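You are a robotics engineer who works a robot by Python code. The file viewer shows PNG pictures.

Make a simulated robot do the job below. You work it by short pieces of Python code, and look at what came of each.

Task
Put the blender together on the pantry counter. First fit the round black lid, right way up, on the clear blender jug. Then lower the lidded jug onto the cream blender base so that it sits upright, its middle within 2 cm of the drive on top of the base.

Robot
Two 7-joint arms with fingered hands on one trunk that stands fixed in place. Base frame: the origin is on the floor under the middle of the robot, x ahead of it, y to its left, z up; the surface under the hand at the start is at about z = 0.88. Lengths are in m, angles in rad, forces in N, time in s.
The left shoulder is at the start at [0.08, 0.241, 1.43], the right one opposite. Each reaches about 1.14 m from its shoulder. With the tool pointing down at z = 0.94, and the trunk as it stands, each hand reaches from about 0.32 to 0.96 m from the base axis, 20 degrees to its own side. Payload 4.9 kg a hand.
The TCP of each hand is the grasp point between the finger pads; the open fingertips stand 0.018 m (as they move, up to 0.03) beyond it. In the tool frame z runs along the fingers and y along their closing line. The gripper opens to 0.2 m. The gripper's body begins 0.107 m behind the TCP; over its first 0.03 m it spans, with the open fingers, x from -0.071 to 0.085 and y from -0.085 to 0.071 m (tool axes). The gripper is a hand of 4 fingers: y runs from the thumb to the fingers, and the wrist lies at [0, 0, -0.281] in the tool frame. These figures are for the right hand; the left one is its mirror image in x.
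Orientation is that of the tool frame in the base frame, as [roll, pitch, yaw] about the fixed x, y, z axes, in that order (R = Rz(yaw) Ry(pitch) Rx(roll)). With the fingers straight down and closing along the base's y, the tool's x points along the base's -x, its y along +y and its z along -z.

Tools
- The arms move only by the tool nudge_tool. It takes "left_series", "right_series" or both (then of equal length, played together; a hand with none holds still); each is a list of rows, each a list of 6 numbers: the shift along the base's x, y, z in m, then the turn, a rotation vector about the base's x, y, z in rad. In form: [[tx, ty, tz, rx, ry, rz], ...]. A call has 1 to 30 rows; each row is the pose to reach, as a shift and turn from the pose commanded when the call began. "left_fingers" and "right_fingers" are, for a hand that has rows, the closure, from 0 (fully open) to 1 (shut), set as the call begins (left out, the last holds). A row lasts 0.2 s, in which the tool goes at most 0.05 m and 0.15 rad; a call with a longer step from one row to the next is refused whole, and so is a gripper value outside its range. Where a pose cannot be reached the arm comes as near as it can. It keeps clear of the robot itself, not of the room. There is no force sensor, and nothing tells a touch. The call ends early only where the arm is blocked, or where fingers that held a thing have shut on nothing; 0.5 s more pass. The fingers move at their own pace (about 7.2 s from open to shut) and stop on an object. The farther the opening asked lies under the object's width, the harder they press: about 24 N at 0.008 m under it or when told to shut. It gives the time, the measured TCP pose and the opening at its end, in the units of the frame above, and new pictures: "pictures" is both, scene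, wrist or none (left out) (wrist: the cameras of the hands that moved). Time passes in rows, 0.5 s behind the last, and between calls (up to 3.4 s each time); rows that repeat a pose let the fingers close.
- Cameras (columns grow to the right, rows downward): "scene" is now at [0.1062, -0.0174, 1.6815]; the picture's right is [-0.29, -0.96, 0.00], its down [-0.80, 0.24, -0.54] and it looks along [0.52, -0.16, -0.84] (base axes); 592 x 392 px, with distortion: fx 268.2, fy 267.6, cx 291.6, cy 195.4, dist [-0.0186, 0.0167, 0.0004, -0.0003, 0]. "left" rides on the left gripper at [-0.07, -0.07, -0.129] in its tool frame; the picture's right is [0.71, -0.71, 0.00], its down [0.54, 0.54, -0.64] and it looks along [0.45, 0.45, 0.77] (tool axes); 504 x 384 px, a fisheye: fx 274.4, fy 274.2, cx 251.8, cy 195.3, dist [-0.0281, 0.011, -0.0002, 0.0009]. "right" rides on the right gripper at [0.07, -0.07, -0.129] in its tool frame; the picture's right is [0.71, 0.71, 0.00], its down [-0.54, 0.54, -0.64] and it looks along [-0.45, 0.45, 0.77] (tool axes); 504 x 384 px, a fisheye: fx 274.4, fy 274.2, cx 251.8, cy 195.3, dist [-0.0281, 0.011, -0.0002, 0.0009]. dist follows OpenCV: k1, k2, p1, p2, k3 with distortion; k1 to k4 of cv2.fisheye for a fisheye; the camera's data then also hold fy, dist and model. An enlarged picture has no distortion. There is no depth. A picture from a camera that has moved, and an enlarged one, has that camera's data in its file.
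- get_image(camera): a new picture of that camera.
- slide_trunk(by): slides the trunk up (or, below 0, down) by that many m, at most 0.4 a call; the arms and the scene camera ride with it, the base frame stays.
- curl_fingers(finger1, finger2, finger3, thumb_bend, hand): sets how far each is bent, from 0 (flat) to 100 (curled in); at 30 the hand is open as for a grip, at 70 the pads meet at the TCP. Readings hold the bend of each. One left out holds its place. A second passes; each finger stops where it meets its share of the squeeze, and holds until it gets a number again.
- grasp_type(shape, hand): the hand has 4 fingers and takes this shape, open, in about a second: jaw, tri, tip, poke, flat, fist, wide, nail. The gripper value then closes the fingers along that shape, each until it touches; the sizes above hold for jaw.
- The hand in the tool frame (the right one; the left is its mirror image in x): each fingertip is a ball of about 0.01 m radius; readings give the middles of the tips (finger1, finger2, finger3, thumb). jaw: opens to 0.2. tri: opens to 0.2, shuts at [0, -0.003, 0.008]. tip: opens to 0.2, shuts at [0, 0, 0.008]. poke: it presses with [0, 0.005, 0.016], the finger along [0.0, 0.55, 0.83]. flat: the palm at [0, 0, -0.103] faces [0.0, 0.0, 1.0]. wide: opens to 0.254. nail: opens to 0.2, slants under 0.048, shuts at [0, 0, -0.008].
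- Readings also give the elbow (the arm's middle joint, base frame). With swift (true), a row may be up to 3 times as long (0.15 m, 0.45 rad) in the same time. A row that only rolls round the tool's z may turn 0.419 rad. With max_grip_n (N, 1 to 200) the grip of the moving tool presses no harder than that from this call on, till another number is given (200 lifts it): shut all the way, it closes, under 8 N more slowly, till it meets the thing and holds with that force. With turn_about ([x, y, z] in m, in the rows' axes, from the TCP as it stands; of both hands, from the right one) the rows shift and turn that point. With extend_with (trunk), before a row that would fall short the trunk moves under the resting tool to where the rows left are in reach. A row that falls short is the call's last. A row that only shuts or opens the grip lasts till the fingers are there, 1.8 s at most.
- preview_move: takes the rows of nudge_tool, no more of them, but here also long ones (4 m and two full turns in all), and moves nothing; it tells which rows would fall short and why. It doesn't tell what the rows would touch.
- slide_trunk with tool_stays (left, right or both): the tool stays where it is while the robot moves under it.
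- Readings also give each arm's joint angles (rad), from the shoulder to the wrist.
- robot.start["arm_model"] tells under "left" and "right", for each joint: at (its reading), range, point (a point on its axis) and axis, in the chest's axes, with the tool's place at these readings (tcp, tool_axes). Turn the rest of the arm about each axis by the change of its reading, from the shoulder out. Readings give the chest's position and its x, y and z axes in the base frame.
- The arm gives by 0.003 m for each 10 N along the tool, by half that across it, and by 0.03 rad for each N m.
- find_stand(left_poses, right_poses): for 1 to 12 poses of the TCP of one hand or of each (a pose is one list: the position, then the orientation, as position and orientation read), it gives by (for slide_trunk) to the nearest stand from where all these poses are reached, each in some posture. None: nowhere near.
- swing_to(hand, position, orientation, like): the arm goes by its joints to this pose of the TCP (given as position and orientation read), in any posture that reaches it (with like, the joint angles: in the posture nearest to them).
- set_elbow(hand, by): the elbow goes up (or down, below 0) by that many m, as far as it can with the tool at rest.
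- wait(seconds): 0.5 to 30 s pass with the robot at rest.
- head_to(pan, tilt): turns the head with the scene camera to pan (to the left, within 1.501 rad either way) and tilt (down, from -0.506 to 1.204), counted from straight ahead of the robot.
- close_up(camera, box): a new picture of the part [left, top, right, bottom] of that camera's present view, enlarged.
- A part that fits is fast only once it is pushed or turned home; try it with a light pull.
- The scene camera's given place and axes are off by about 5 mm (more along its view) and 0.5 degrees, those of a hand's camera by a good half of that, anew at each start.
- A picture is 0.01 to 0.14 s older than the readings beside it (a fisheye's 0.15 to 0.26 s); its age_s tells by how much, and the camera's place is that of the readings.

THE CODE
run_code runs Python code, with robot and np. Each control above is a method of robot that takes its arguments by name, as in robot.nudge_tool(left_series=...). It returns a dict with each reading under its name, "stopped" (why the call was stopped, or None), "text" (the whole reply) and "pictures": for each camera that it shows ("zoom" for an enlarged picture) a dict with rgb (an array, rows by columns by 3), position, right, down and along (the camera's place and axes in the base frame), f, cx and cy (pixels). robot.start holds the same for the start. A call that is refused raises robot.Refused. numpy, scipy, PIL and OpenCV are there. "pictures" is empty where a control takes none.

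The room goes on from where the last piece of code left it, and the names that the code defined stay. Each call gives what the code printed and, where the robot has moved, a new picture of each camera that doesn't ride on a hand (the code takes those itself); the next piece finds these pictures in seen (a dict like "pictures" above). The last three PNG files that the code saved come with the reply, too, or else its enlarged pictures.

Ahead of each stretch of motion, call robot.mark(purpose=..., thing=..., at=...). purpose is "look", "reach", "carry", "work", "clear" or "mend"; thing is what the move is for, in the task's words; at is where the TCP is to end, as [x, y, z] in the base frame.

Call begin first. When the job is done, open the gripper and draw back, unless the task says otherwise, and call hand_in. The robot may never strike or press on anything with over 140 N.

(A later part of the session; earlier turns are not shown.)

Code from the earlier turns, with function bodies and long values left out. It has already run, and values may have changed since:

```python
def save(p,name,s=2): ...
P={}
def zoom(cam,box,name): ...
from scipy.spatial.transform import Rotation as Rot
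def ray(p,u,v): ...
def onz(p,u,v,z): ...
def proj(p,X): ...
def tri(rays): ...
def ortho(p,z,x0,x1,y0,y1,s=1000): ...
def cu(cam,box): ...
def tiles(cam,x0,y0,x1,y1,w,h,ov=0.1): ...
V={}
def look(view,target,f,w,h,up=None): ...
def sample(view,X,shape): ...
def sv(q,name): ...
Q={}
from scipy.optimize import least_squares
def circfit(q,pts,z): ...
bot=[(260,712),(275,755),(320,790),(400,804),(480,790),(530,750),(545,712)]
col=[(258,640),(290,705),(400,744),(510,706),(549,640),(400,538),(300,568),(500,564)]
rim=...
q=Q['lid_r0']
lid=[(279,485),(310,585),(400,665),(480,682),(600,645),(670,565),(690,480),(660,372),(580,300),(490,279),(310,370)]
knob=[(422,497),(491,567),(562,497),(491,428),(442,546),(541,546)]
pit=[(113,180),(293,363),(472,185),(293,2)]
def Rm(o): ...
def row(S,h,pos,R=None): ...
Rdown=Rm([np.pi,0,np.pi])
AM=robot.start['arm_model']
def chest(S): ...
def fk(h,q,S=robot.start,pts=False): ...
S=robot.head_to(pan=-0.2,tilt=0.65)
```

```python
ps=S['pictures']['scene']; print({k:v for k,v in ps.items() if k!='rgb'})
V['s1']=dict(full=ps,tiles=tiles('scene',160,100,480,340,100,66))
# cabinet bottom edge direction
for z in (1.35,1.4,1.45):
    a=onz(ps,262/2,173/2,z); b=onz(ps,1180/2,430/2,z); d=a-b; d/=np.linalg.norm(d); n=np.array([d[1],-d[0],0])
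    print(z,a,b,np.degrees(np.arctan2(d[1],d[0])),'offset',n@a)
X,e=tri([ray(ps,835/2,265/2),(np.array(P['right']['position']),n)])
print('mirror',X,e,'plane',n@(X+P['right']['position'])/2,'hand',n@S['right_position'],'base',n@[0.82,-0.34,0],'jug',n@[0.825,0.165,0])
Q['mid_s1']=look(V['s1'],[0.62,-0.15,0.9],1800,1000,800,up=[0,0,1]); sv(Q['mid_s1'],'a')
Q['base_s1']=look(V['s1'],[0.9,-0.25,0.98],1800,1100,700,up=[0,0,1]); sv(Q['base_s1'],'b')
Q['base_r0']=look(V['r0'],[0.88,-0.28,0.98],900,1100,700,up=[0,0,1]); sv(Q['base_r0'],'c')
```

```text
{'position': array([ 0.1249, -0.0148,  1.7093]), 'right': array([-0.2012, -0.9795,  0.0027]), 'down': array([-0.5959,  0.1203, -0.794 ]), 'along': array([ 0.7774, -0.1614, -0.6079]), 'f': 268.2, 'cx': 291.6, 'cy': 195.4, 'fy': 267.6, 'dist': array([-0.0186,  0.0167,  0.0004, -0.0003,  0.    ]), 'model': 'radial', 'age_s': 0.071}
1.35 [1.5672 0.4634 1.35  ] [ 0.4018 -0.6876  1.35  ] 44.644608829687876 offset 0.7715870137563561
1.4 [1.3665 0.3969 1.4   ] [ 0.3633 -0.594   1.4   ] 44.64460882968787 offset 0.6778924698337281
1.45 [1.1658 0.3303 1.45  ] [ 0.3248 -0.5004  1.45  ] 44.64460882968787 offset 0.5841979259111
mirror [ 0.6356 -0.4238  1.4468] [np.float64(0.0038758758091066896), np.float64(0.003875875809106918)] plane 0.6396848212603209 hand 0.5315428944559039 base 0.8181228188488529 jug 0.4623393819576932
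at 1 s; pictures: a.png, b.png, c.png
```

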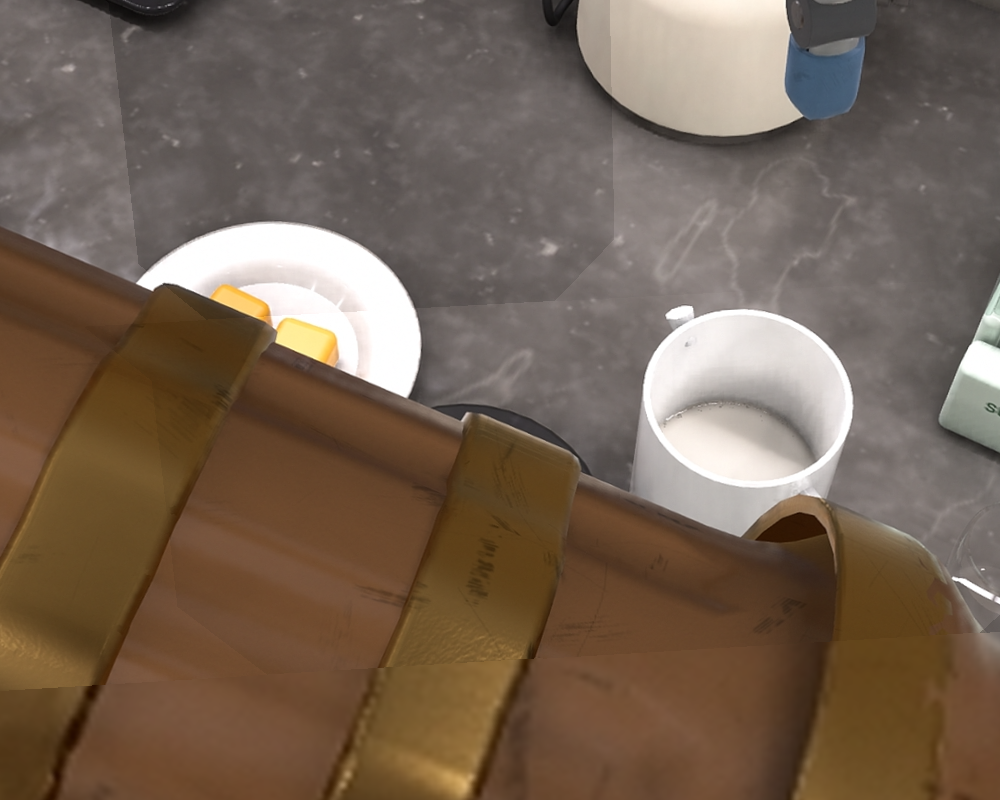

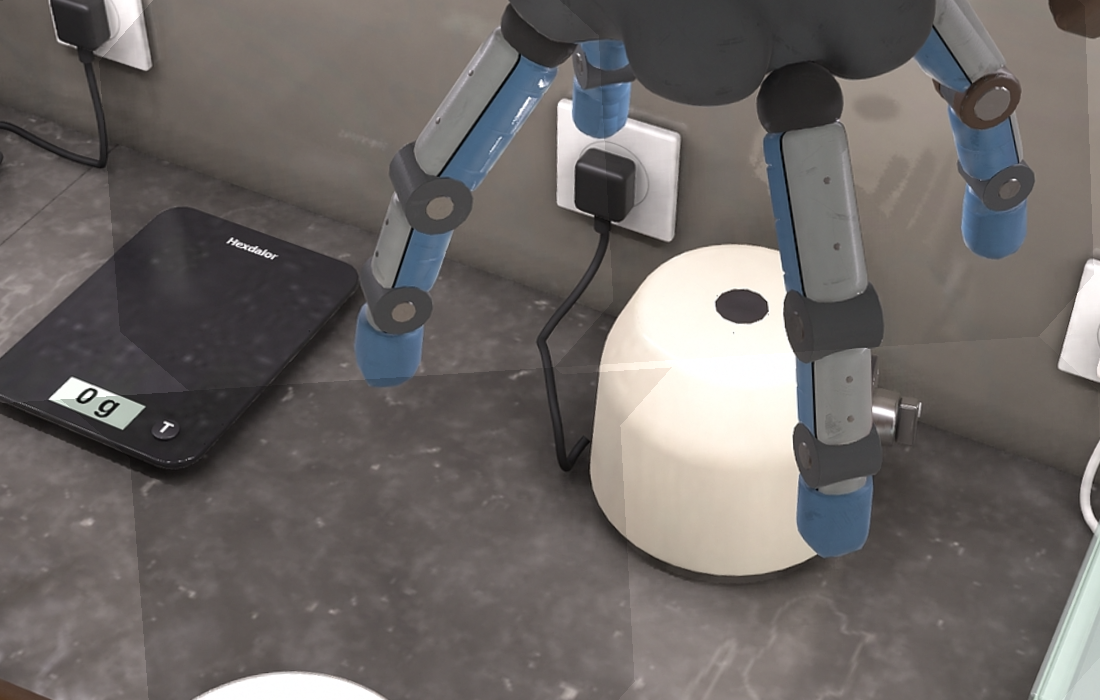

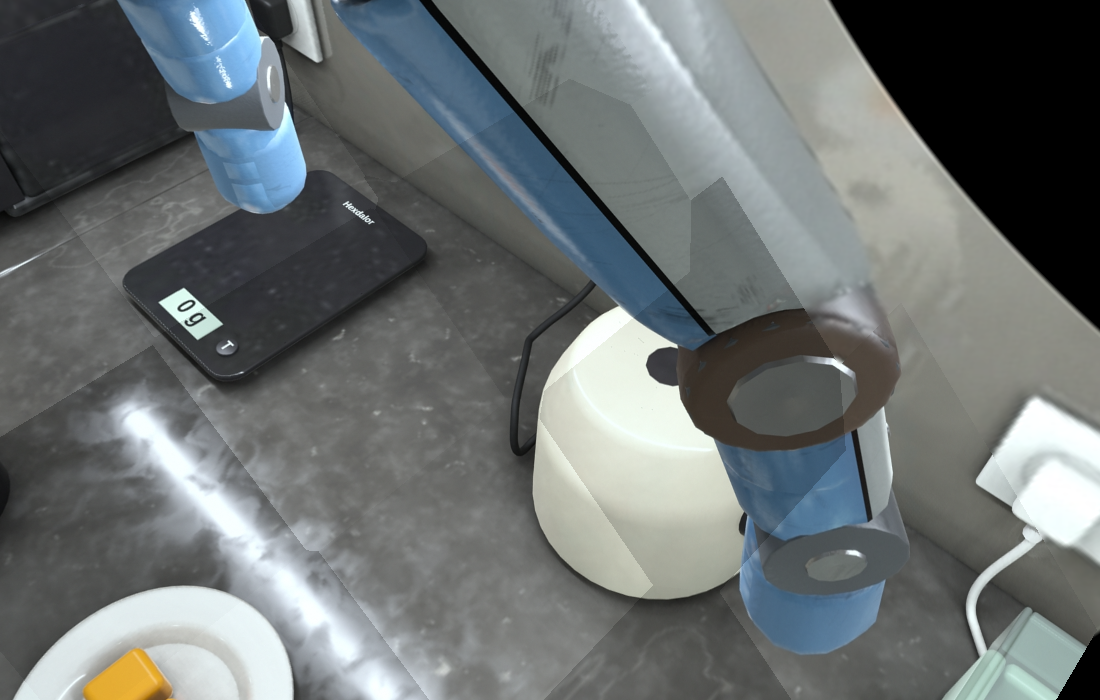

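```python
from scipy.interpolate import CubicSpline, PchipInterpolator
from scipy.spatial.transform import Slerp
def pose(S,h): return np.array(S[h+'_position']),Rm(S[h+'_orientation'])
def ease(n): 
    t=np.arange(1,n+1)/n; return t*t*(3-2*t)
def bez(C,s):
    C=np.array(C,float); from math import comb
    k=len(C)-1
    return sum(comb(k,i)*((1-s)**(k-i)*s**i)[:,None]*C[i] for i in range(k+1))
CMD={h:pose(robot.start,h) for h in ('left','right')}
def path(h,ctrl,R1=None,n=20,rs=(0,1)):
    p0,R0=CMD[h]; s=ease(n); Pp=bez([p0]+list(ctrl),s)
    rv=np.zeros(3) if R1 is None else (R1*R0.inv()).as_rotvec()
    u=np.clip((s-rs[0])/(rs[1]-rs[0]),0,1)
    rows=np.hstack([Pp-p0,u[:,None]*rv])
    d=np.diff(np.vstack([np.zeros(6),rows]),axis=0)
    print(h,'max step',np.linalg.norm(d[:,:3],axis=1).max().round(4),np.linalg.norm(d[:,3:],axis=1).max().round(3))
    return rows
def go(left=None,right=None,**kw):
    global S
    a={}
    if left is not None: a['left_series']=np.array(left).tolist()
    if right is not None: a['right_series']=np.array(right).tolist()
    S=robot.nudge_tool(**a,**kw)
    for h,r in (('left',left),('right',right)):
        if r is None: continue
        if S['stopped']: CMD[h]=pose(S,h)
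        else: CMD[h]=(CMD[h][0]+np.array(r[-1][:3]),Rot.from_rotvec(r[-1][3:])*CMD[h][1])
        p,R=pose(S,h); print(h,'cmd',CMD[h][0],'err',p-CMD[h][0],(R*CMD[h][1].inv()).as_rotvec())
    print('stopped',S['stopped']); print(S['text']); return S
def Rside(psi,pitch=0):
    z=np.array([1,0,0.]); up=np.array([0,0,1.]); w=np.cross(z,up)
    # tool (-1,-1,0) is up
    x=(-up+w)/np.sqrt(2); y=np.cross(z,x)
    assert (-(x+y)/np.sqrt(2))@up>0.99
    return Rot.from_euler('z',psi,degrees=True)*Rot.from_euler('y',pitch,degrees=True)*Rot.from_matrix(np.stack([x,y,z],1))
Rlid=Rot.from_euler('z',-56,degrees=True)*Rdown
print('pitcher spout',tri([ray(Q['mid_s1'],680,313),ray(Q['lid_r0'],182,354)]))
L=path('left',[[0.60,0.26,1.20],[0.62,0.21,1.08],[0.69,0.177,1.05]],Rside(-5),n=22)
Rr=path('right',[[0.528,-0.112,1.25],[0.528,-0.112,1.09]],Rlid,n=22)
r=robot.preview_move(left_series=L.tolist(),right_series=Rr.tolist()); print(r.keys(),r['text'])
print(robot.find_stand(left_poses=[[0.825,0.165,0.985]+list(Rside(-5).as_euler('xyz')),[0.82,-0.34,1.15]+list(Rside(-40).as_euler('xyz'))])['text'])
```

```text
pitcher spout (array([ 0.5583, -0.2252,  1.0312]), [np.float64(0.006667468326773762), np.float64(0.0066674683267737515)])
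left max step 0.0226 0.115
right max step 0.0172 0.066
dict_keys(['stopped', 'text', 'left hand would fall short', 'left fingertips at the last pose, as now bent (base frame)', 'right fingertips at the last pose, as now bent (base frame)', 'pictures']) left hand would fall short: row 14, 15, 16, 17, 18, 19, 20, 21, 22 (row 14: joint 1, 5 at its end (1 is at the shoulder); short by 0.009 m and 0.052 rad; another posture of the arm reaches the last pose; with extend_with the robot looks for a place from which the rows are in reach)
left fingertips at the last pose, as now bent (base frame): [[0.703, 0.252, 1.128], [0.703, 0.252, 0.972], [0.69, 0.097, 0.972], [0.689, 0.097, 1.128]]
right fingertips at the last pose, as now bent (base frame): [[0.465, -0.023, 1.082], [0.616, -0.053, 1.082], [0.587, -0.204, 1.082], [0.435, -0.175, 1.082]]
by: -0.1
at 1 s; pictures: scene
```

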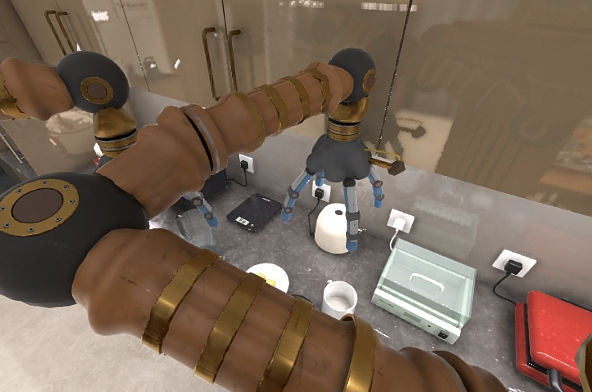

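```python
OFF={h:np.array(robot.start[h+'_position'])-fk(h,robot.start[h+'_joint angles'])[0] for h in ('left','right')}
def ik(h,pos,R,q0,dz=0,fix=None,w=1e-3,bounded=True):
    rg=np.array(AM[h]['range']); Rt=R.as_matrix(); q0=np.array(q0,float)
    def f(q):
        p,Ro=fk(h,q); p=p+OFF[h]+[0,0,dz]
        e=list(p-pos)+list(0.3*Rot.from_matrix(Ro@Rt.T).as_rotvec())+list(w*(q-q0))
        if fix is not None: e.append(q[fix[0]]-fix[1])
        return e
    r=least_squares(f,np.clip(q0,rg[:,0]+1e-3,rg[:,1]-1e-3),bounds=(rg[:,0],rg[:,1]) if bounded else (-np.inf,np.inf),max_nfev=60)
    return r.x,np.linalg.norm(r.fun[:6])
ql=np.array(S['left_joint angles'])
for name,pos,psi in (('pre',[0.69,0.177,1.05],-5),('jug',[0.825,0.165,0.985],-5),('jug',[0.825,0.165,0.985],-20),('lift',[0.825,0.1,1.18],-15),('base',[0.82,-0.34,1.15],-40),('base',[0.82,-0.34,1.15],-60)):
    print(name,psi)
    for j3 in (-2.2,-1.8,-1.4,-1.0,-0.6,-0.2):
        q,e=ik('left',np.array(pos),Rside(psi),[0.8,1.2,j3,1.5,-2.2,0.9,0],fix=(2,j3),bounded=False)
        print('  ',q.round(2),round(e,4),fk('left',q,pts=True)[2][3].round(2))
```

```text
pre -5
   [ 1.44  0.73 -2.2   2.1  -4.09  0.85  0.73] 0.0129 [0.15 0.51 1.08]
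   [ 1.42  0.34 -1.81  2.07 -3.56  0.7  -0.07] 0.0989 [0.14 0.37 1.01]
   [ 1.42 -0.26 -1.39  2.06 -3.04  0.62 -1.14] 0.1059 [0.11 0.13 1.  ]
   [ 1.44 -0.69 -0.99  2.09 -2.28  0.72 -2.19] 0.0284 [ 0.08 -0.03  1.07]
   [ 0.68 -0.36 -0.6   2.1  -2.5   0.33 -1.6 ] 0.0 [-0.    0.14  1.  ]
   [ 0.13 -0.29 -0.2   2.1  -3.05  0.25 -0.93] 0.0 [-0.01  0.22  0.99]
jug -5
   [ 0.81  1.1  -2.2   1.66 -4.    1.15  1.34] 0.0 [0.37 0.5  1.2 ]
   [ 1.18  0.5  -1.8   1.66 -4.27  0.55  0.84] 0.0 [0.2  0.42 1.03]
   [ 1.22  0.06 -1.4   1.66 -3.83  0.14 -0.04] 0.0001 [0.13 0.26 0.98]
   [ 0.86  0.02 -1.    1.66 -3.57  0.12 -0.34] 0.0001 [0.13 0.24 0.98]
   [ 0.47  0.02 -0.6   1.66 -3.49  0.11 -0.43] 0.0 [0.13 0.24 0.98]
   [ 0.08  0.01 -0.2   1.66 -3.44  0.11 -0.49] 0.0 [0.13 0.24 0.98]
jug -20
   [ 0.93  1.12 -2.2   1.63 -4.28  0.82  1.54] 0.0 [0.34 0.53 1.21]
   [ 1.24  0.58 -1.8   1.63 -4.49  0.22  1.14] 0.0001 [0.2  0.45 1.05]
   [ 1.28  0.17 -1.4   1.63 -1.79  0.23 -1.96] 0.0001 [0.14 0.31 0.99]
   [ 0.98  0.07 -1.    1.63 -1.8   0.34 -2.05] 0.0 [0.14 0.27 0.99]
   [ 0.61  0.05 -0.6   1.63 -1.81  0.37 -2.07] 0.0 [0.14 0.25 0.99]
   [ 0.23  0.04 -0.2   1.63 -1.82  0.39 -2.08] 0.0 [0.14 0.25 0.99]
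lift -15
   [ 0.69  1.59 -2.2   2.   -3.67  1.21  1.41] 0.0 [0.45 0.5  1.41]
   [ 0.95  1.01 -1.8   2.   -3.7   0.84  0.72] 0.0 [0.33 0.52 1.18]
   [ 0.98  0.45 -1.4   2.   -3.37  0.59 -0.14] 0.0 [0.23 0.38 1.03]
   [ 0.73  0.23 -1.    2.   -3.13  0.56 -0.6 ] 0.0 [0.2 0.3 1. ]
   [ 0.39  0.17 -0.6   2.   -3.03  0.57 -0.79] 0.0 [0.19 0.26 0.99]
   [ 0.03  0.14 -0.2   2.   -2.96  0.58 -0.91] 0.0 [0.18 0.23 0.99]
base -40
   [-0.09  1.53 -2.2   1.39 -3.6   0.95  1.59] 0.0 [0.52 0.17 1.39]
   [ 0.05  1.24 -1.8   1.39 -3.74  0.76  1.19] 0.0 [0.5  0.22 1.27]
   [ 0.06  0.92 -1.4   1.39 -3.77  0.57  0.74] 0.0 [0.44 0.22 1.17]
   [-0.06  0.7  -1.    1.39 -3.65  0.42  0.26] 0.0 [0.38 0.19 1.1 ]
   [-0.27  0.57 -0.6   1.39 -3.42  0.35 -0.21] 0.0 [0.33 0.14 1.07]
   [-0.53  0.51 -0.2   1.39 -3.16  0.32 -0.68] 0.0 [0.3  0.1  1.06]
base -60
   [ 0.01  1.52 -2.2   1.28 -4.23  0.64  2.08] 0.0 [0.53 0.21 1.38]
   [ 0.13  1.26 -1.8   1.28 -4.4   0.35  1.83] 0.0001 [0.5  0.25 1.28]
   [ 0.14  0.97 -1.4   1.28  2.    0.06 -4.97] 0.001 [0.46 0.25 1.18]
   [ 0.03  0.76 -1.    1.28 -1.84  0.2  -1.45] 0.0001 [0.41 0.21 1.12]
   [-0.16  0.63 -0.6   1.28 -1.89  0.38 -1.65] 0.0 [0.37 0.17 1.09]
   [-0.4   0.58 -0.2   1.28 -1.98  0.52 -1.77] 0.0 [0.33 0.12 1.08]
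at 1 s; pictures: none, as the robot has not moved
```

```python
pre=np.array([0.695,0.188,1.05]); PSI=-10
qg,e=ik('left',pre,Rside(PSI),[1.2,1.0,-2.1,2.0,-0.95,-1.0,-2.1]); print(qg,e)
def jpath(h,qa,qb,n,bump):
    s=ease(n); p0,R0=CMD[h]; rows=[]; Qs=[]
    pa,Ra=fk(h,qa)
    for t in s:
        q=qa+(qb-qa)*t+np.array(bump)*4*t*(1-t); p,R,J=fk(h,q,pts=True); Qs.append((q,p+OFF[h],J))
        rows.append(list(p-pa)+list(Rot.from_matrix(R@Ra.T).as_rotvec()))
    rows=np.array(rows); d=np.diff(np.vstack([np.zeros(6),rows]),axis=0)
    print('max step',np.linalg.norm(d[:,:3],axis=1).max().round(4),np.linalg.norm(d[:,3:],axis=1).max().round(3))
    return rows,Qs
for j2 in (1.0,1.25):
    qg,e=ik('left',pre,Rside(PSI),[1.2,j2,-2.2,2.0,-0.95,-1.0,-2.1],fix=(1,j2)); print(qg,e)
    L,Qs=jpath('left',ql,qg,26,[0.15,-0.05,-0.25,-0.3,0,0,0])
    for q,p,J in Qs[::3]: print(q.round(2),p.round(2),J[5].round(2),J[3].round(2))
    more=[row(S,'left',[0.825,0.165,0.985],Rside(PSI)),row(S,'left',[0.825,0.165,1.18],Rside(PSI)),row(S,'left',[0.85,0.0,1.18],Rside(-20))]
    print(robot.preview_move(left_series=L.tolist()+more)['text'])
```

```text
[ 1.2637  1.0209 -2.2813  2.0908 -1.     -0.9802 -2.0845] 8.770015385207389e-07
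[ 1.2848  1.     -2.2743  2.0908 -1.0039 -0.9554 -2.1038] 8.595306765112729e-07
max step 0.043 0.116
[ 0.91  1.93 -1.4   2.06 -1.16  1.54 -0.39] [0.56 0.18 1.32] [0.56 0.18 1.6 ] [0.37 0.54 1.6 ]
[ 0.97  1.87 -1.5   2.   -1.15  1.39 -0.49] [0.6  0.19 1.27] [0.6  0.23 1.55] [0.36 0.57 1.56]
[ 1.06  1.74 -1.69  1.9  -1.14  1.1  -0.69] [0.65 0.23 1.18] [0.64 0.34 1.44] [0.33 0.61 1.5 ]
[ 1.16  1.58 -1.9   1.81 -1.11  0.72 -0.95] [0.69 0.27 1.07] [0.63 0.43 1.29] [0.29 0.64 1.42]
[ 1.25  1.42 -2.08  1.78 -1.08  0.3  -1.24] [0.72 0.29 0.98] [0.57 0.46 1.15] [0.25 0.64 1.34]
[ 1.29  1.27 -2.2   1.82 -1.06 -0.13 -1.53] [0.72 0.27 0.94] [0.51 0.42 1.06] [0.23 0.63 1.27]
[ 1.31  1.14 -2.26  1.91 -1.03 -0.51 -1.8 ] [0.72 0.23 0.97] [0.46 0.34 1.03] [0.22 0.61 1.22]
[ 1.3   1.05 -2.28  2.02 -1.01 -0.8  -1.99] [0.71 0.2  1.01] [0.43 0.27 1.03] [0.21 0.59 1.18]
[ 1.29  1.   -2.27  2.09 -1.   -0.94 -2.1 ] [0.7  0.19 1.05] [0.41 0.24 1.05] [0.21 0.58 1.17]
left hand would fall short: row 21, 22, 23, 24, 25, 26, 27 (row 21: joint 1, 5 at its end (1 is at the shoulder); short by 0.008 m and 0.035 rad; another posture of the arm reaches the last pose; with extend_with the robot looks for a place from which the rows are in reach)
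left fingertips at the last pose, as now bent (base frame): [[0.882, 0.069, 1.258], [0.882, 0.069, 1.102], [0.829, -0.077, 1.102], [0.829, -0.077, 1.258]]
[ 1.023   1.25   -2.3899  2.0908 -0.9227 -1.2588 -1.8698] 3.3517267968505166e-06
max step 0.0419 0.116
[ 0.91  1.94 -1.4   2.06 -1.16  1.54 -0.39] [0.56 0.18 1.32] [0.56 0.18 1.6 ] [0.37 0.54 1.6 ]
[ 0.95  1.88 -1.51  2.   -1.15  1.37 -0.47] [0.6  0.18 1.27] [0.6  0.22 1.55] [0.36 0.56 1.57]
[ 1.02  1.79 -1.71  1.9  -1.12  1.05 -0.65] [0.66 0.2  1.19] [0.64 0.31 1.44] [0.35 0.59 1.52]
[ 1.08  1.67 -1.94  1.81 -1.08  0.62 -0.87] [0.72 0.24 1.08] [0.64 0.4  1.31] [0.33 0.61 1.46]
[ 1.12  1.54 -2.14  1.78 -1.04  0.14 -1.12] [0.75 0.27 1.  ] [0.6  0.43 1.18] [0.31 0.63 1.4 ]
[ 1.12  1.43 -2.28  1.82 -1.   -0.33 -1.38] [0.76 0.26 0.97] [0.54 0.4  1.09] [0.3  0.62 1.34]
[ 1.09  1.34 -2.36  1.91 -0.97 -0.76 -1.6 ] [0.74 0.23 0.99] [0.48 0.33 1.05] [0.3  0.61 1.3 ]
[ 1.05  1.28 -2.39  2.02 -0.94 -1.08 -1.77] [0.72 0.2  1.02] [0.44 0.27 1.04] [0.31 0.59 1.27]
[ 1.03  1.25 -2.39  2.09 -0.92 -1.25 -1.86] [0.7  0.19 1.05] [0.41 0.24 1.05] [0.32 0.58 1.26]
left hand would fall short: row 21, 22, 23, 24, 25, 26, 27 (row 21: joint 1, 5 at its end (1 is at the shoulder); short by 0.004 m and 0.017 rad; another posture of the arm reaches the last pose; with extend_with the robot looks for a place from which the rows are in reach)
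left fingertips at the last pose, as now bent (base frame): [[0.882, 0.069, 1.258], [0.882, 0.069, 1.102], [0.829, -0.077, 1.102], [0.829, -0.077, 1.258]]
at 1 s; pictures: scene
```

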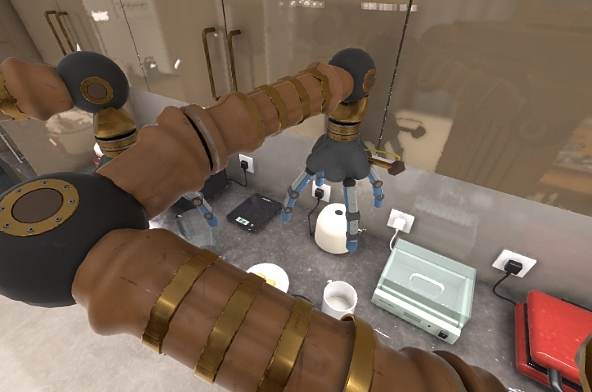

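```python
def lpath(dy,dyaw,n=24,psi=-12,pre=np.array([0.695,0.193,1.05])):
    p0,R0=CMD['left']; s=ease(n)
    Pp=bez([p0,[0.60,0.18+dy,1.2],[0.63,0.20+dy,1.07],pre],s)
    rv=(Rside(psi)*R0.inv()).as_rotvec()
    rows=[]
    for t,p in zip(s,Pp):
        R=Rot.from_euler('z',dyaw*4*t*(1-t),degrees=True)*Rot.from_rotvec(rv*t)
        rows.append(list(p-p0)+list(R.as_rotvec()))
    return np.array(rows)
def track(h,rows,q):
    p0,R0=CMD[h]; out=[]
    for r in rows:
        q,e=ik(h,p0+r[:3],Rot.from_rotvec(r[3:])*R0,q,w=3e-3); out.append(q)
    return np.array(out)
more=[row(S,'left',[0.825,0.165,0.985],Rside(-12)),row(S,'left',[0.825,0.165,1.18],Rside(-12)),row(S,'left',[0.85,0.1,1.18],Rside(-15))]
for dyaw in (-10,-20,-30,-40,-50,-60,-70):
    L=lpath(0.08,dyaw); T=track('left',L,ql)
    r=robot.preview_move(left_series=L.tolist()+more)
    print(dyaw,np.abs(T[:,5]).min().round(2),T[-1].round(2),r['text'].split('\n')[0][:170])
```

```text
-10 0.22 [ 1.87  0.47 -2.1   2.03 -2.86  0.22 -0.66] left hand would fall short: row 19, 20, 21, 22, 23, 24, 25 (row 19: joint 1, 5 at its end (1 is at the shoulder); short by 0.009 m and 0.07 rad; another posture of the ar
-20 0.22 [ 1.87  0.47 -2.1   2.03 -2.86  0.22 -0.66] left hand would fall short: row 20, 21, 22, 23, 24, 25 (row 20: joint 1, 5 at its end (1 is at the shoulder); short by 0.008 m and 0.07 rad; another posture of the arm re
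-30 0.22 [ 1.87  0.47 -2.1   2.03 -2.86  0.22 -0.66] left hand would fall short: row 21, 22, 23, 24, 25 (row 21: joint 1, 5 at its end (1 is at the shoulder); short by 0.009 m and 0.087 rad; another posture of the arm reach
-40 0.22 [ 1.87  0.47 -2.1   2.03 -2.86  0.22 -0.66] left hand would fall short: row 21, 22, 23, 24, 25 (row 21: joint 1, 5 at its end (1 is at the shoulder); short by 0.004 m and 0.07 rad; another posture of the arm reache
-50 0.22 [ 1.87  0.47 -2.1   2.03 -2.86  0.22 -0.66] left hand would fall short: row 22, 23, 24, 25 (row 22: joint 1, 5 at its end (1 is at the shoulder); short by 0.009 m and 0.122 rad; another posture of the arm reaches t
-60 0.22 [ 1.87  0.47 -2.1   2.03 -2.86  0.22 -0.66] left hand would fall short: row 22, 23, 24, 25 (row 22: joint 1, 5 at its end (1 is at the shoulder); short by 0.007 m and 0.105 rad; another posture of the arm reaches t
-70 0.21 [ 1.87  0.47 -2.1   2.03 -2.86  0.22 -0.66] left hand would fall short: row 22, 23, 24, 25 (row 22: joint 1, 5 at its end (1 is at the shoulder); short by 0.005 m and 0.105 rad; another posture of the arm reaches t
at 1 s; pictures: scene
```

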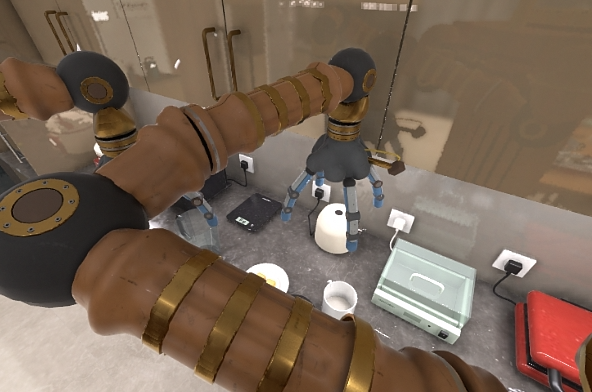

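```python
def jac(h,q):
    p,R=fk(h,q); J=np.zeros((6,7))
    for i in range(7):
        d=np.zeros(7); d[i]=1e-5; p2,R2=fk(h,q+d)
        J[:3,i]=(p2-p)/1e-5; J[3:,i]=Rot.from_matrix(R2@R.T).as_rotvec()/1e-5
    return J
def lpath(dy,lean,lag,n=26,psi=-12,pre=np.array([0.695,0.193,1.05]),dx=0.0):
    p0,R0=CMD['left']; s=ease(n)
    Pp=bez([p0,[0.60+dx,0.18+dy,1.2],[0.63+dx,0.20+dy,1.07],pre],s)
    rv=(Rside(psi)*R0.inv()).as_rotvec()
    rows=[]
    for t,p in zip(s,Pp):
        R=Rot.from_rotvec(np.radians([-lean,lag,0])*4*t*(1-t))*Rot.from_rotvec(rv*t)
        rows.append(list(p-p0)+list(R.as_rotvec()))
    return np.array(rows)
L=lpath(0.08,0,0); T=track('left',L,ql)
for q in T[::3]:
    p,R,J=fk('left',q,pts=True); f=J[5]-J[4]; print(q.round(2),'tool',R[:,2].round(2),'fore',(f/np.linalg.norm(f)).round(2))
for lean,lag in ((20,10),(30,10),(20,25),(30,25),(40,25),(20,40),(30,40),(40,40),(30,55)):
    L=lpath(0.08,lean,lag); T=track('left',L,ql)
    r=robot.preview_move(left_series=L.tolist()+more)
    print(lean,lag,np.abs(T[:,5]).min().round(2),T[-1].round(2),r['text'].split('\n')[0][:150])
```

```text
[ 0.91  1.94 -1.39  2.08 -1.17  1.54 -0.38] tool [ 0.01 -0.   -1.  ] fore [ 0.37 -0.93 -0.02]
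[ 0.99  1.9  -1.4   2.15 -1.27  1.46 -0.35] tool [ 0.09 -0.05 -1.  ] fore [ 0.38 -0.93 -0.04]
[ 1.11  1.81 -1.44  2.28 -1.5   1.3  -0.28] tool [ 0.25 -0.12 -0.96] fore [ 0.39 -0.92 -0.06]
[ 1.25  1.65 -1.56  2.41 -1.89  1.14 -0.17] tool [ 0.46 -0.2  -0.87] fore [ 0.41 -0.91 -0.05]
[ 1.39  1.39 -1.74  2.47 -2.39  1.03 -0.1 ] tool [ 0.66 -0.26 -0.7 ] fore [ 0.47 -0.88  0.04]
[ 1.56  1.08 -1.95  2.42 -2.86  0.86 -0.1 ] tool [ 0.83 -0.28 -0.49] fore [ 0.6  -0.79  0.14]
[ 1.87  0.62 -2.07  2.29 -2.86  0.65 -0.56] tool [ 0.91 -0.3  -0.29] fore [ 0.83 -0.45  0.32]
[ 1.87  0.54 -2.09  2.13 -2.86  0.39 -0.61] tool [ 0.93 -0.33 -0.13] fore [ 0.89 -0.39  0.24]
[ 1.87  0.47 -2.1   2.04 -2.86  0.23 -0.66] tool [ 0.94 -0.34 -0.03] fore [ 0.91 -0.36  0.19]
20 10 0.22 [ 1.87  0.47 -2.1   2.03 -2.86  0.22 -0.66] left hand would fall short: row 20, 21, 22, 23, 24, 25, 26, 27 (row 20: joint 1, 5 at its end (1 is at the shoulder); short by 0.006 m and 0.052 rad; 
30 10 0.22 [ 1.87  0.47 -2.1   2.03 -2.86  0.22 -0.66] left hand would fall short: row 20, 21, 22, 23, 24, 25, 26, 27 (row 20: joint 1, 5 at its end (1 is at the shoulder); short by 0.006 m and 0.052 rad; 
20 25 0.22 [ 1.87  0.47 -2.1   2.03 -2.86  0.22 -0.66] left hand would fall short: row 21, 22, 23, 24, 25, 26, 27 (row 21: joint 1, 5 at its end (1 is at the shoulder); short by 0.006 m and 0.052 rad; anot
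30 25 0.22 [ 1.87  0.47 -2.1   2.03 -2.86  0.22 -0.66] left hand would fall short: row 21, 22, 23, 24, 25, 26, 27 (row 21: joint 1, 5 at its end (1 is at the shoulder); short by 0.006 m and 0.052 rad; anot
40 25 0.22 [ 1.87  0.47 -2.1   2.03 -2.86  0.22 -0.66] left hand would fall short: row 21, 22, 23, 24, 25, 26, 27 (row 21: joint 1, 5 at its end (1 is at the shoulder); short by 0.005 m and 0.052 rad; anot
20 40 0.22 [ 1.87  0.47 -2.1   2.03 -2.86  0.22 -0.66] left hand would fall short: row 22, 23, 24, 25, 26, 27 (row 22: joint 1, 5 at its end (1 is at the shoulder); short by 0.008 m and 0.122 rad; another 
30 40 0.22 [ 1.87  0.47 -2.1   2.03 -2.86  0.22 -0.66] left hand would fall short: row 22, 23, 24, 25, 26, 27 (row 22: joint 1, 5 at its end (1 is at the shoulder); short by 0.009 m and 0.122 rad; another 
40 40 0.22 [ 1.87  0.47 -2.1   2.03 -2.86  0.22 -0.66] left hand would fall short: row 22, 23, 24, 25, 26, 27 (row 22: joint 1, 5 at its end (1 is at the shoulder); short by 0.008 m and 0.122 rad; another 
30 55 0.22 [ 1.87  0.47 -2.1   2.03 -2.86  0.22 -0.66] left hand would fall short: row 22, 23, 24, 25, 26, 27 (row 22: joint 1, 5 at its end (1 is at the shoulder); short by 0.004 m and 0.07 rad; another p
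at 1 s; pictures: scene
```

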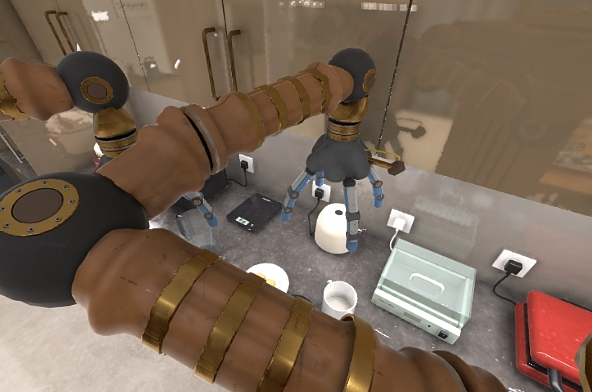

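```python
PSI=-12; pre=np.array([0.695,0.193,1.05])
def mnpath(bump,N=120,nb=0.0):
    qg,_=ik('left',pre,Rside(PSI),[1.2,1.2,-2.2,2.0,-0.95,-1.0,-2.1])
    for it in range(6):
        q=ql.copy(); out=[q.copy()]
        for k in range(N):
            t0,t1=k/N,(k+1)/N
            dq=(qg-ql)/N+np.array(bump)*4*(t1*(1-t1)-t0*(1-t0))
            nv=np.linalg.svd(jac('left',q))[2][-1]
            q=q+dq-(1+nb)*nv*(nv@dq); out.append(q.copy())
        qf,_=ik('left',pre,Rside(PSI),q); qg=qg+(qf-q)
    out=np.array(out); out+=np.linspace(0,1,N+1)[:,None]*(qf-q)
    return out
def rows_from_q(h,Qp,n):
    s=0.5*ease(n)+0.5*np.arange(1,n+1)/n; pa,Ra=fk(h,Qp[0]); rows=[]
    for t in s:
        q=np.array([np.interp(t,np.linspace(0,1,len(Qp)),Qp[:,i]) for i in range(7)]); p,R=fk(h,q)
        rows.append(list(p-pa)+list(Rot.from_matrix(R@Ra.T).as_rotvec()))
    rows=np.array(rows); d=np.diff(np.vstack([np.zeros(6),rows]),axis=0)
    print('max step',np.linalg.norm(d[:,:3],axis=1).max().round(4),np.linalg.norm(d[:,3:],axis=1).max().round(3))
    return rows
for bump in ([0.25,0.1,-0.4,-0.3,0,0,0],[0.3,0.0,-0.2,-0.2,0,0,0]):
    Qp=mnpath(bump)
    for q in Qp[::15]:
        p,R,J=fk('left',q,pts=True); print(q.round(2),p.round(2),'tool',R[:,2].round(2),'elbow',J[3].round(2))
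    L=rows_from_q('left',Qp,27); T=track('left',L,ql)
    print(T[-1].round(2),robot.preview_move(left_series=L.tolist()+more)['text'].split('\n')[0])
```

```text
[ 0.91  1.94 -1.39  2.07 -1.16  1.55 -0.38] [0.56 0.17 1.32] tool [ 0.  0. -1.] elbow [0.37 0.54 1.6 ]
[ 1.01  1.58 -1.46  1.94 -1.27  1.53 -0.53] [0.6  0.22 1.21] tool [-0.11 -0.26 -0.96] elbow [0.35 0.6  1.44]
[ 1.11  1.25 -1.47  1.85 -1.4   1.47 -0.71] [0.62 0.24 1.12] tool [-0.08 -0.5  -0.86] elbow [0.31 0.6  1.29]
[ 1.21  0.94 -1.43  1.8  -1.54  1.39 -0.91] [0.64 0.22 1.04] tool [ 0.06 -0.68 -0.73] elbow [0.25 0.57 1.17]
[ 1.28  0.64 -1.37  1.78 -1.69  1.3  -1.13] [0.67 0.19 1.  ] tool [ 0.26 -0.78 -0.57] elbow [0.2  0.49 1.08]
[ 1.31  0.35 -1.27  1.8  -1.82  1.18 -1.37] [0.7  0.16 1.  ] tool [ 0.48 -0.79 -0.38] elbow [0.16 0.39 1.01]
[ 1.29  0.06 -1.13  1.86 -1.94  1.05 -1.61] [0.72 0.14 1.02] tool [ 0.69 -0.7  -0.18] elbow [0.13 0.27 0.98]
[ 1.19 -0.21 -0.93  1.95 -2.03  0.89 -1.84] [0.72 0.14 1.04] tool [ 0.86 -0.5  -0.05] elbow [0.09 0.16 0.99]
[ 1.01 -0.39 -0.72  2.09 -2.13  0.62 -1.99] [0.69 0.19 1.05] tool [ 0.98 -0.21  0.  ] elbow [0.03 0.1  1.01]
max step 0.0323 0.119
[ 1.87  0.47 -2.11  2.03 -2.86  0.22 -0.65] left hand would fall short: row 25, 26, 27, 28 (row 25: joint 1, 5 at its end (1 is at the shoulder); short by 0.009 m and 0.052 rad; another posture of the arm reaches the last pose; with extend_with the robot looks for a place from which the rows are in reach)
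[ 0.91  1.94 -1.39  2.07 -1.16  1.55 -0.38] [0.56 0.17 1.32] tool [ 0.  0. -1.] elbow [0.37 0.54 1.6 ]
[ 1.09  1.75 -1.55  1.98 -1.19  1.32 -0.56] [0.6  0.24 1.23] tool [-0.03 -0.28 -0.96] elbow [0.32 0.61 1.51]
[ 1.25  1.58 -1.69  1.92 -1.21  1.07 -0.77] [0.63 0.29 1.14] tool [ 0.09 -0.5  -0.86] elbow [0.26 0.65 1.43]
[ 1.38  1.43 -1.82  1.89 -1.22  0.8  -0.99] [0.65 0.32 1.07] tool [ 0.28 -0.62 -0.73] elbow [0.2  0.67 1.36]
[ 1.48  1.3  -1.94  1.88 -1.22  0.53 -1.22] [0.66 0.32 1.02] tool [ 0.49 -0.65 -0.57] elbow [0.16 0.66 1.29]
[ 1.54  1.17 -2.03  1.89 -1.2   0.24 -1.47] [0.68 0.31 1.  ] tool [ 0.68 -0.61 -0.4 ] elbow [0.13 0.64 1.24]
[ 1.57  1.04 -2.11  1.93 -1.16 -0.05 -1.73] [0.69 0.28 1.  ] tool [ 0.83 -0.51 -0.22] elbow [0.12 0.62 1.19]
[ 1.56  0.93 -2.18  2.   -1.09 -0.36 -1.99] [0.7  0.24 1.02] tool [ 0.93 -0.37 -0.07] elbow [0.12 0.58 1.14]
[ 1.49  0.84 -2.23  2.09 -1.02 -0.69 -2.25] [0.69 0.19 1.05] tool [ 0.98 -0.21  0.  ] elbow [0.14 0.55 1.11]
max step 0.0328 0.104
[ 1.87  0.47 -2.11  2.03 -2.86  0.22 -0.65] left hand would fall short: row 24, 25, 26, 27, 28 (row 24: joint 1, 5 at its end (1 is at the shoulder); short by 0.014 m and 0.052 rad; another posture of the arm reaches the last pose; with extend_with the robot looks for a place from which the rows are in reach)
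at 1 s; pictures: scene
```

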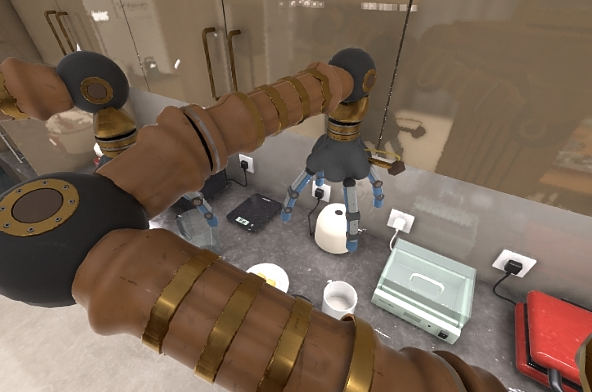

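```python
qr=np.array(S['right_joint angles'])
def segd(p,a,b):
    t=np.clip((p-a)@(b-a)/((b-a)@(b-a)),0,1); return np.linalg.norm(p-a-t*(b-a))
def armpts(h,q,rad=0.11):
    p,R,J=fk(h,q,pts=True); out=[]
    for t in np.linspace(0.3,1,6): out.append((J[1]+(J[3]-J[1])*t,0.07))
    for t in np.linspace(0,1,8): out.append((J[3]+(J[5]-J[3])*t,0.055))
    out.append((p-0.21*R[:,2],0.045)); out.append((p-0.14*R[:,2],0.07))
    out.append((p+R@np.array([0.07 if h=='right' else -0.07,-0.07,-0.135]),0.02))
    for d in ([1,0],[0,1],[-1,0],[0,-1]):
        for r,z in ((rad,0.008),(rad*0.95,-0.06)): out.append((p+R@np.array([d[0]*r,d[1]*r,z]),0.014))
    return np.array([o[0] for o in out]),np.array([o[1] for o in out])
def gap(A,B): return (np.linalg.norm(A[0][:,None]-B[0][None],axis=2)-A[1][:,None]-B[1][None]).min()
RA=armpts('right',qr); print('gap now',gap(armpts('left',ql),RA))
JUG=(np.array([[0.825,0.165,z] for z in (0.93,0.99,1.05)]),np.full(3,0.08))
for end in ([0.66,0.22,1.12],[0.64,0.26,1.15],[0.62,0.28,1.2],[0.60,0.26,1.12],[0.58,0.24,1.12]):
  for psi in (-12,-30):
    for j2 in (1.2,1.45,1.7):
        qg,e=ik('left',np.array(end),Rside(psi),[1.2,j2,-2.2,2.0,-0.95,-1.0,-2.1],fix=(1,j2))
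        qs=[ql+(qg-ql)*t for t in np.linspace(0,1,21)]; Ps=np.array([fk('left',q)[0] for q in qs]); A=[armpts('left',q) for q in qs]
        print(end,psi,qg.round(2),'e%.3f dev %.3f sink %.3f gapR %.3f gapJ %.3f'%(e,max(segd(p,Ps[0],Ps[-1]) for p in Ps),end[2]-Ps[:,2].min(),min(gap(a,RA) for a in A),min(gap(a,JUG) for a in A)))
```

```text
gap now 0.1136974558984718
[0.66, 0.22, 1.12] -12 [ 1.34  1.2  -2.3   2.29 -0.93 -0.99 -2.08] e0.000 dev 0.145 sink -0.001 gapR 0.056 gapJ 0.023
[0.66, 0.22, 1.12] -12 [ 1.09  1.45 -2.43  2.29 -0.89 -1.29 -1.83] e0.000 dev 0.185 sink -0.001 gapR 0.022 gapJ 0.019
[0.66, 0.22, 1.12] -12 [ 0.84  1.7  -2.57  2.32 -0.74 -1.5  -1.59] e0.019 dev 0.223 sink -0.014 gapR -0.004 gapJ 0.027
[0.66, 0.22, 1.12] -30 [ 1.51  1.2  -2.21  2.19 -1.24 -0.44 -1.76] e0.000 dev 0.074 sink -0.001 gapR 0.114 gapJ 0.044
[0.66, 0.22, 1.12] -30 [ 1.29  1.45 -2.35  2.19 -1.25 -0.77 -1.57] e0.000 dev 0.106 sink -0.001 gapR 0.099 gapJ 0.027
[0.66, 0.22, 1.12] -30 [ 1.01  1.7  -2.57  2.2  -1.16 -1.13 -1.39] e0.006 dev 0.152 sink -0.005 gapR 0.071 gapJ 0.023
[0.64, 0.26, 1.15] -12 [ 1.53  1.2  -2.26  2.37 -0.9  -0.84 -2.15] e0.000 dev 0.130 sink -0.001 gapR 0.084 gapJ 0.059
[0.64, 0.26, 1.15] -12 [ 1.3   1.45 -2.38  2.37 -0.94 -1.13 -1.88] e0.000 dev 0.161 sink -0.001 gapR 0.052 gapJ 0.048
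[0.64, 0.26, 1.15] -12 [ 1.    1.7  -2.57  2.38 -0.87 -1.44 -1.62] e0.004 dev 0.203 sink -0.004 gapR 0.019 gapJ 0.045
[0.64, 0.26, 1.15] -30 [ 1.66  1.2  -2.15  2.25 -1.28 -0.29 -1.72] e0.000 dev 0.073 sink 0.002 gapR 0.114 gapJ 0.085
[0.64, 0.26, 1.15] -30 [ 1.47  1.45 -2.29  2.25 -1.33 -0.62 -1.52] e0.000 dev 0.096 sink -0.001 gapR 0.114 gapJ 0.065
[0.64, 0.26, 1.15] -30 [ 1.2   1.7  -2.5   2.25 -1.28 -0.99 -1.37] e0.000 dev 0.137 sink 0.001 gapR 0.096 gapJ 0.046
[0.62, 0.28, 1.2] -12 [ 1.67  1.2  -2.19  2.48 -0.75 -0.74 -2.29] e0.000 dev 0.124 sink -0.001 gapR 0.094 gapJ 0.100
[0.62, 0.28, 1.2] -12 [ 1.47  1.45 -2.28  2.48 -0.87 -0.98 -1.99] e0.000 dev 0.142 sink -0.001 gapR 0.068 gapJ 0.089
[0.62, 0.28, 1.2] -12 [ 1.22  1.7  -2.44  2.48 -0.89 -1.27 -1.72] e0.000 dev 0.172 sink -0.001 gapR 0.037 gapJ 0.080
[0.62, 0.28, 1.2] -30 [ 1.78  1.2  -2.06  2.35 -0.97 -0.17 -1.98] e0.000 dev 0.092 sink 0.008 gapR 0.114 gapJ 0.116
[0.62, 0.28, 1.2] -30 [ 1.63  1.45 -2.18  2.35 -1.29 -0.46 -1.55] e0.000 dev 0.096 sink 0.019 gapR 0.114 gapJ 0.103
[0.62, 0.28, 1.2] -30 [ 1.42  1.7  -2.35  2.35 -1.3  -0.79 -1.39] e0.000 dev 0.121 sink 0.020 gapR 0.113 gapJ 0.084
[0.6, 0.26, 1.12] -12 [ 1.59  1.2  -2.4   2.38 -1.06 -0.86 -2.07] e0.000 dev 0.120 sink -0.001 gapR 0.108 gapJ 0.079
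[0.6, 0.26, 1.12] -12 [ 1.28  1.45 -2.52  2.38 -1.05 -1.23 -1.83] e0.000 dev 0.165 sink -0.001 gapR 0.066 gapJ 0.064
[0.6, 0.26, 1.12] -12 [ 1.09  1.69 -2.57  2.44 -0.88 -1.35 -1.67] e0.036 dev 0.191 sink -0.025 gapR 0.034 gapJ 0.072
[0.6, 0.26, 1.12] -30 [ 1.74  1.2  -2.27  2.27 -1.52 -0.33 -1.57] e0.000 dev 0.051 sink 0.014 gapR 0.114 gapJ 0.070
[0.6, 0.26, 1.12] -30 [ 1.49  1.45 -2.41  2.27 -1.44 -0.7  -1.49] e0.000 dev 0.092 sink 0.002 gapR 0.114 gapJ 0.067
[0.6, 0.26, 1.12] -30 [ 1.23  1.7  -2.57  2.29 -1.32 -1.   -1.4 ] e0.015 dev 0.133 sink -0.008 gapR 0.104 gapJ 0.073
[0.58, 0.24, 1.12] -12 [ 1.56  1.2  -2.46  2.42 -1.08 -0.94 -2.1 ] e0.000 dev 0.124 sink -0.001 gapR 0.104 gapJ 0.089
[0.58, 0.24, 1.12] -12 [ 1.22  1.45 -2.57  2.42 -1.04 -1.32 -1.87] e0.002 dev 0.175 sink -0.002 gapR 0.054 gapJ 0.079
[0.58, 0.24, 1.12] -12 [ 1.06  1.69 -2.57  2.49 -0.84 -1.39 -1.72] e0.046 dev 0.198 sink -0.030 gapR 0.023 gapJ 0.090
[0.58, 0.24, 1.12] -30 [ 1.75  1.2  -2.33  2.32 -1.44 -0.37 -1.69] e0.000 dev 0.049 sink 0.016 gapR 0.114 gapJ 0.079
[0.58, 0.24, 1.12] -30 [ 1.47  1.45 -2.45  2.32 -1.4  -0.75 -1.58] e0.000 dev 0.093 sink 0.003 gapR 0.114 gapJ 0.077
[0.58, 0.24, 1.12] -30 [ 1.24  1.69 -2.57  2.35 -1.29 -1.   -1.47] e0.023 dev 0.130 sink -0.012 gapR 0.101 gapJ 0.089
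at 1 s; pictures: none, as the robot has not moved
```

```python
end=np.array([0.63,0.25,1.13]); Re=Rside(-19)
qg,e=ik('left',end,Re,[1.2,1.3,-2.2,2.0,-0.95,-1.0,-2.1],fix=(1,1.3)); print(qg,e)
robot.mark(purpose="reach",thing="clear blender jug",at=[0.825,0.165,0.985])
S=robot.swing_to(hand='left',position=end.tolist(),orientation=Re.as_euler('xyz').tolist(),like=qg.tolist())
print(S['stopped'],S['text'])
CMD['left']=(end,Re)
pl=robot.get_image(camera='left')['pictures']['left']; save(pl,'left.png')
```

```text
[ 1.489   1.3    -2.3311  2.322  -1.0738 -0.7827 -1.9125] 3.403944137804744e-06
None t: 6.5
left_position: [0.6302, 0.2494, 1.1294]
left_orientation: [-1.568, 0.78, -1.904]
left_grip_width: 0.2001
left_shape: jaw
left_bend: [30.0, 30.0, 30.0, 30.0]
left_fingertips: [[-0.1099, -0.0003, 0.0078], [-0.0006, 0.1105, 0.0079], [0.1099, 0.0, 0.0086], [-0.0005, -0.1099, 0.0083]]
left_joint angles: [1.478, 1.304, -2.327, 2.313, -1.08, -0.784, -1.895]
left_elbow: [0.1497, 0.6596, 1.2864]
right_position: [0.5518, -0.202, 1.3165]
right_orientation: [-3.14, -0.002, 3.141]
right_grip_width: 0.2002
right_shape: jaw
right_bend: [30.0, 30.0, 30.0, 30.0]
right_fingertips: [[0.1085, 0.0003, 0.0084], [-0.0001, 0.1094, 0.0084], [-0.1088, 0.0003, 0.008], [0.0, -0.1106, 0.0088]]
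right_joint angles: [-1.114, 1.81, 1.311, 2.108, 1.234, 1.663, 0.531]
right_elbow: [0.3053, 0.1282, 1.5464]
trunk travel left (down, up): [-0.448, 0.392]
chest position: [0.0046, 0.004, 1.4298]
chest axes: [[1.0, 0.0, -0.0032], [0.0, 1.0, -0.0025], [0.0032, 0.0025, 1.0]]
head pan, tilt: [-0.202, 0.649]
at 6 s; pictures: scene, left.png
```

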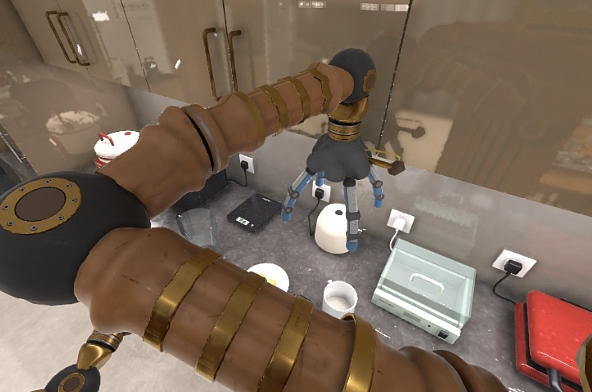

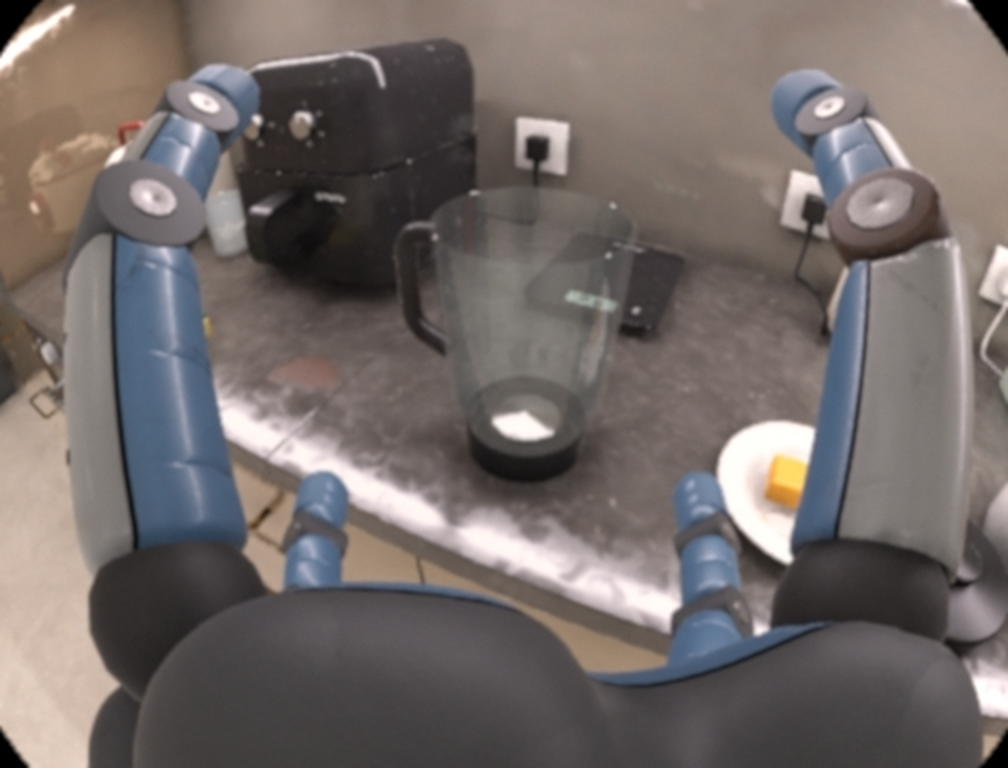

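```python
V['l1']=dict(full=pl,tiles=tiles('left',180,50,430,290,84,84)+tiles('left',420,240,504,330,84,84),pose=pose(S,'left'))
Q['jug_l1']=look(V['l1'],[0.83,0.17,0.99],1300,900,900,up=[0,0,1]); sv(Q['jug_l1'],'a')
Q['lid_l1']=look(V['l1'],[0.57,-0.08,0.92],1500,900,700,up=[0,0,1]); sv(Q['lid_l1'],'b')
ps2=robot.get_image(camera='scene')['pictures']['scene']
V['s2']=dict(full=ps2,tiles=tiles('scene',160,150,340,260,100,66))
Q['jug_s2']=look(V['s2'],[0.86,0.08,1.04],2200,1000,700,up=[0,0,1]); sv(Q['jug_s2'],'c')
print(ps2['position'],ps2['along'])
```

```text
[ 0.1233 -0.0137  1.7096] [ 0.778  -0.1618 -0.607 ]
at 6 s; pictures: a.png, b.png, c.png
```

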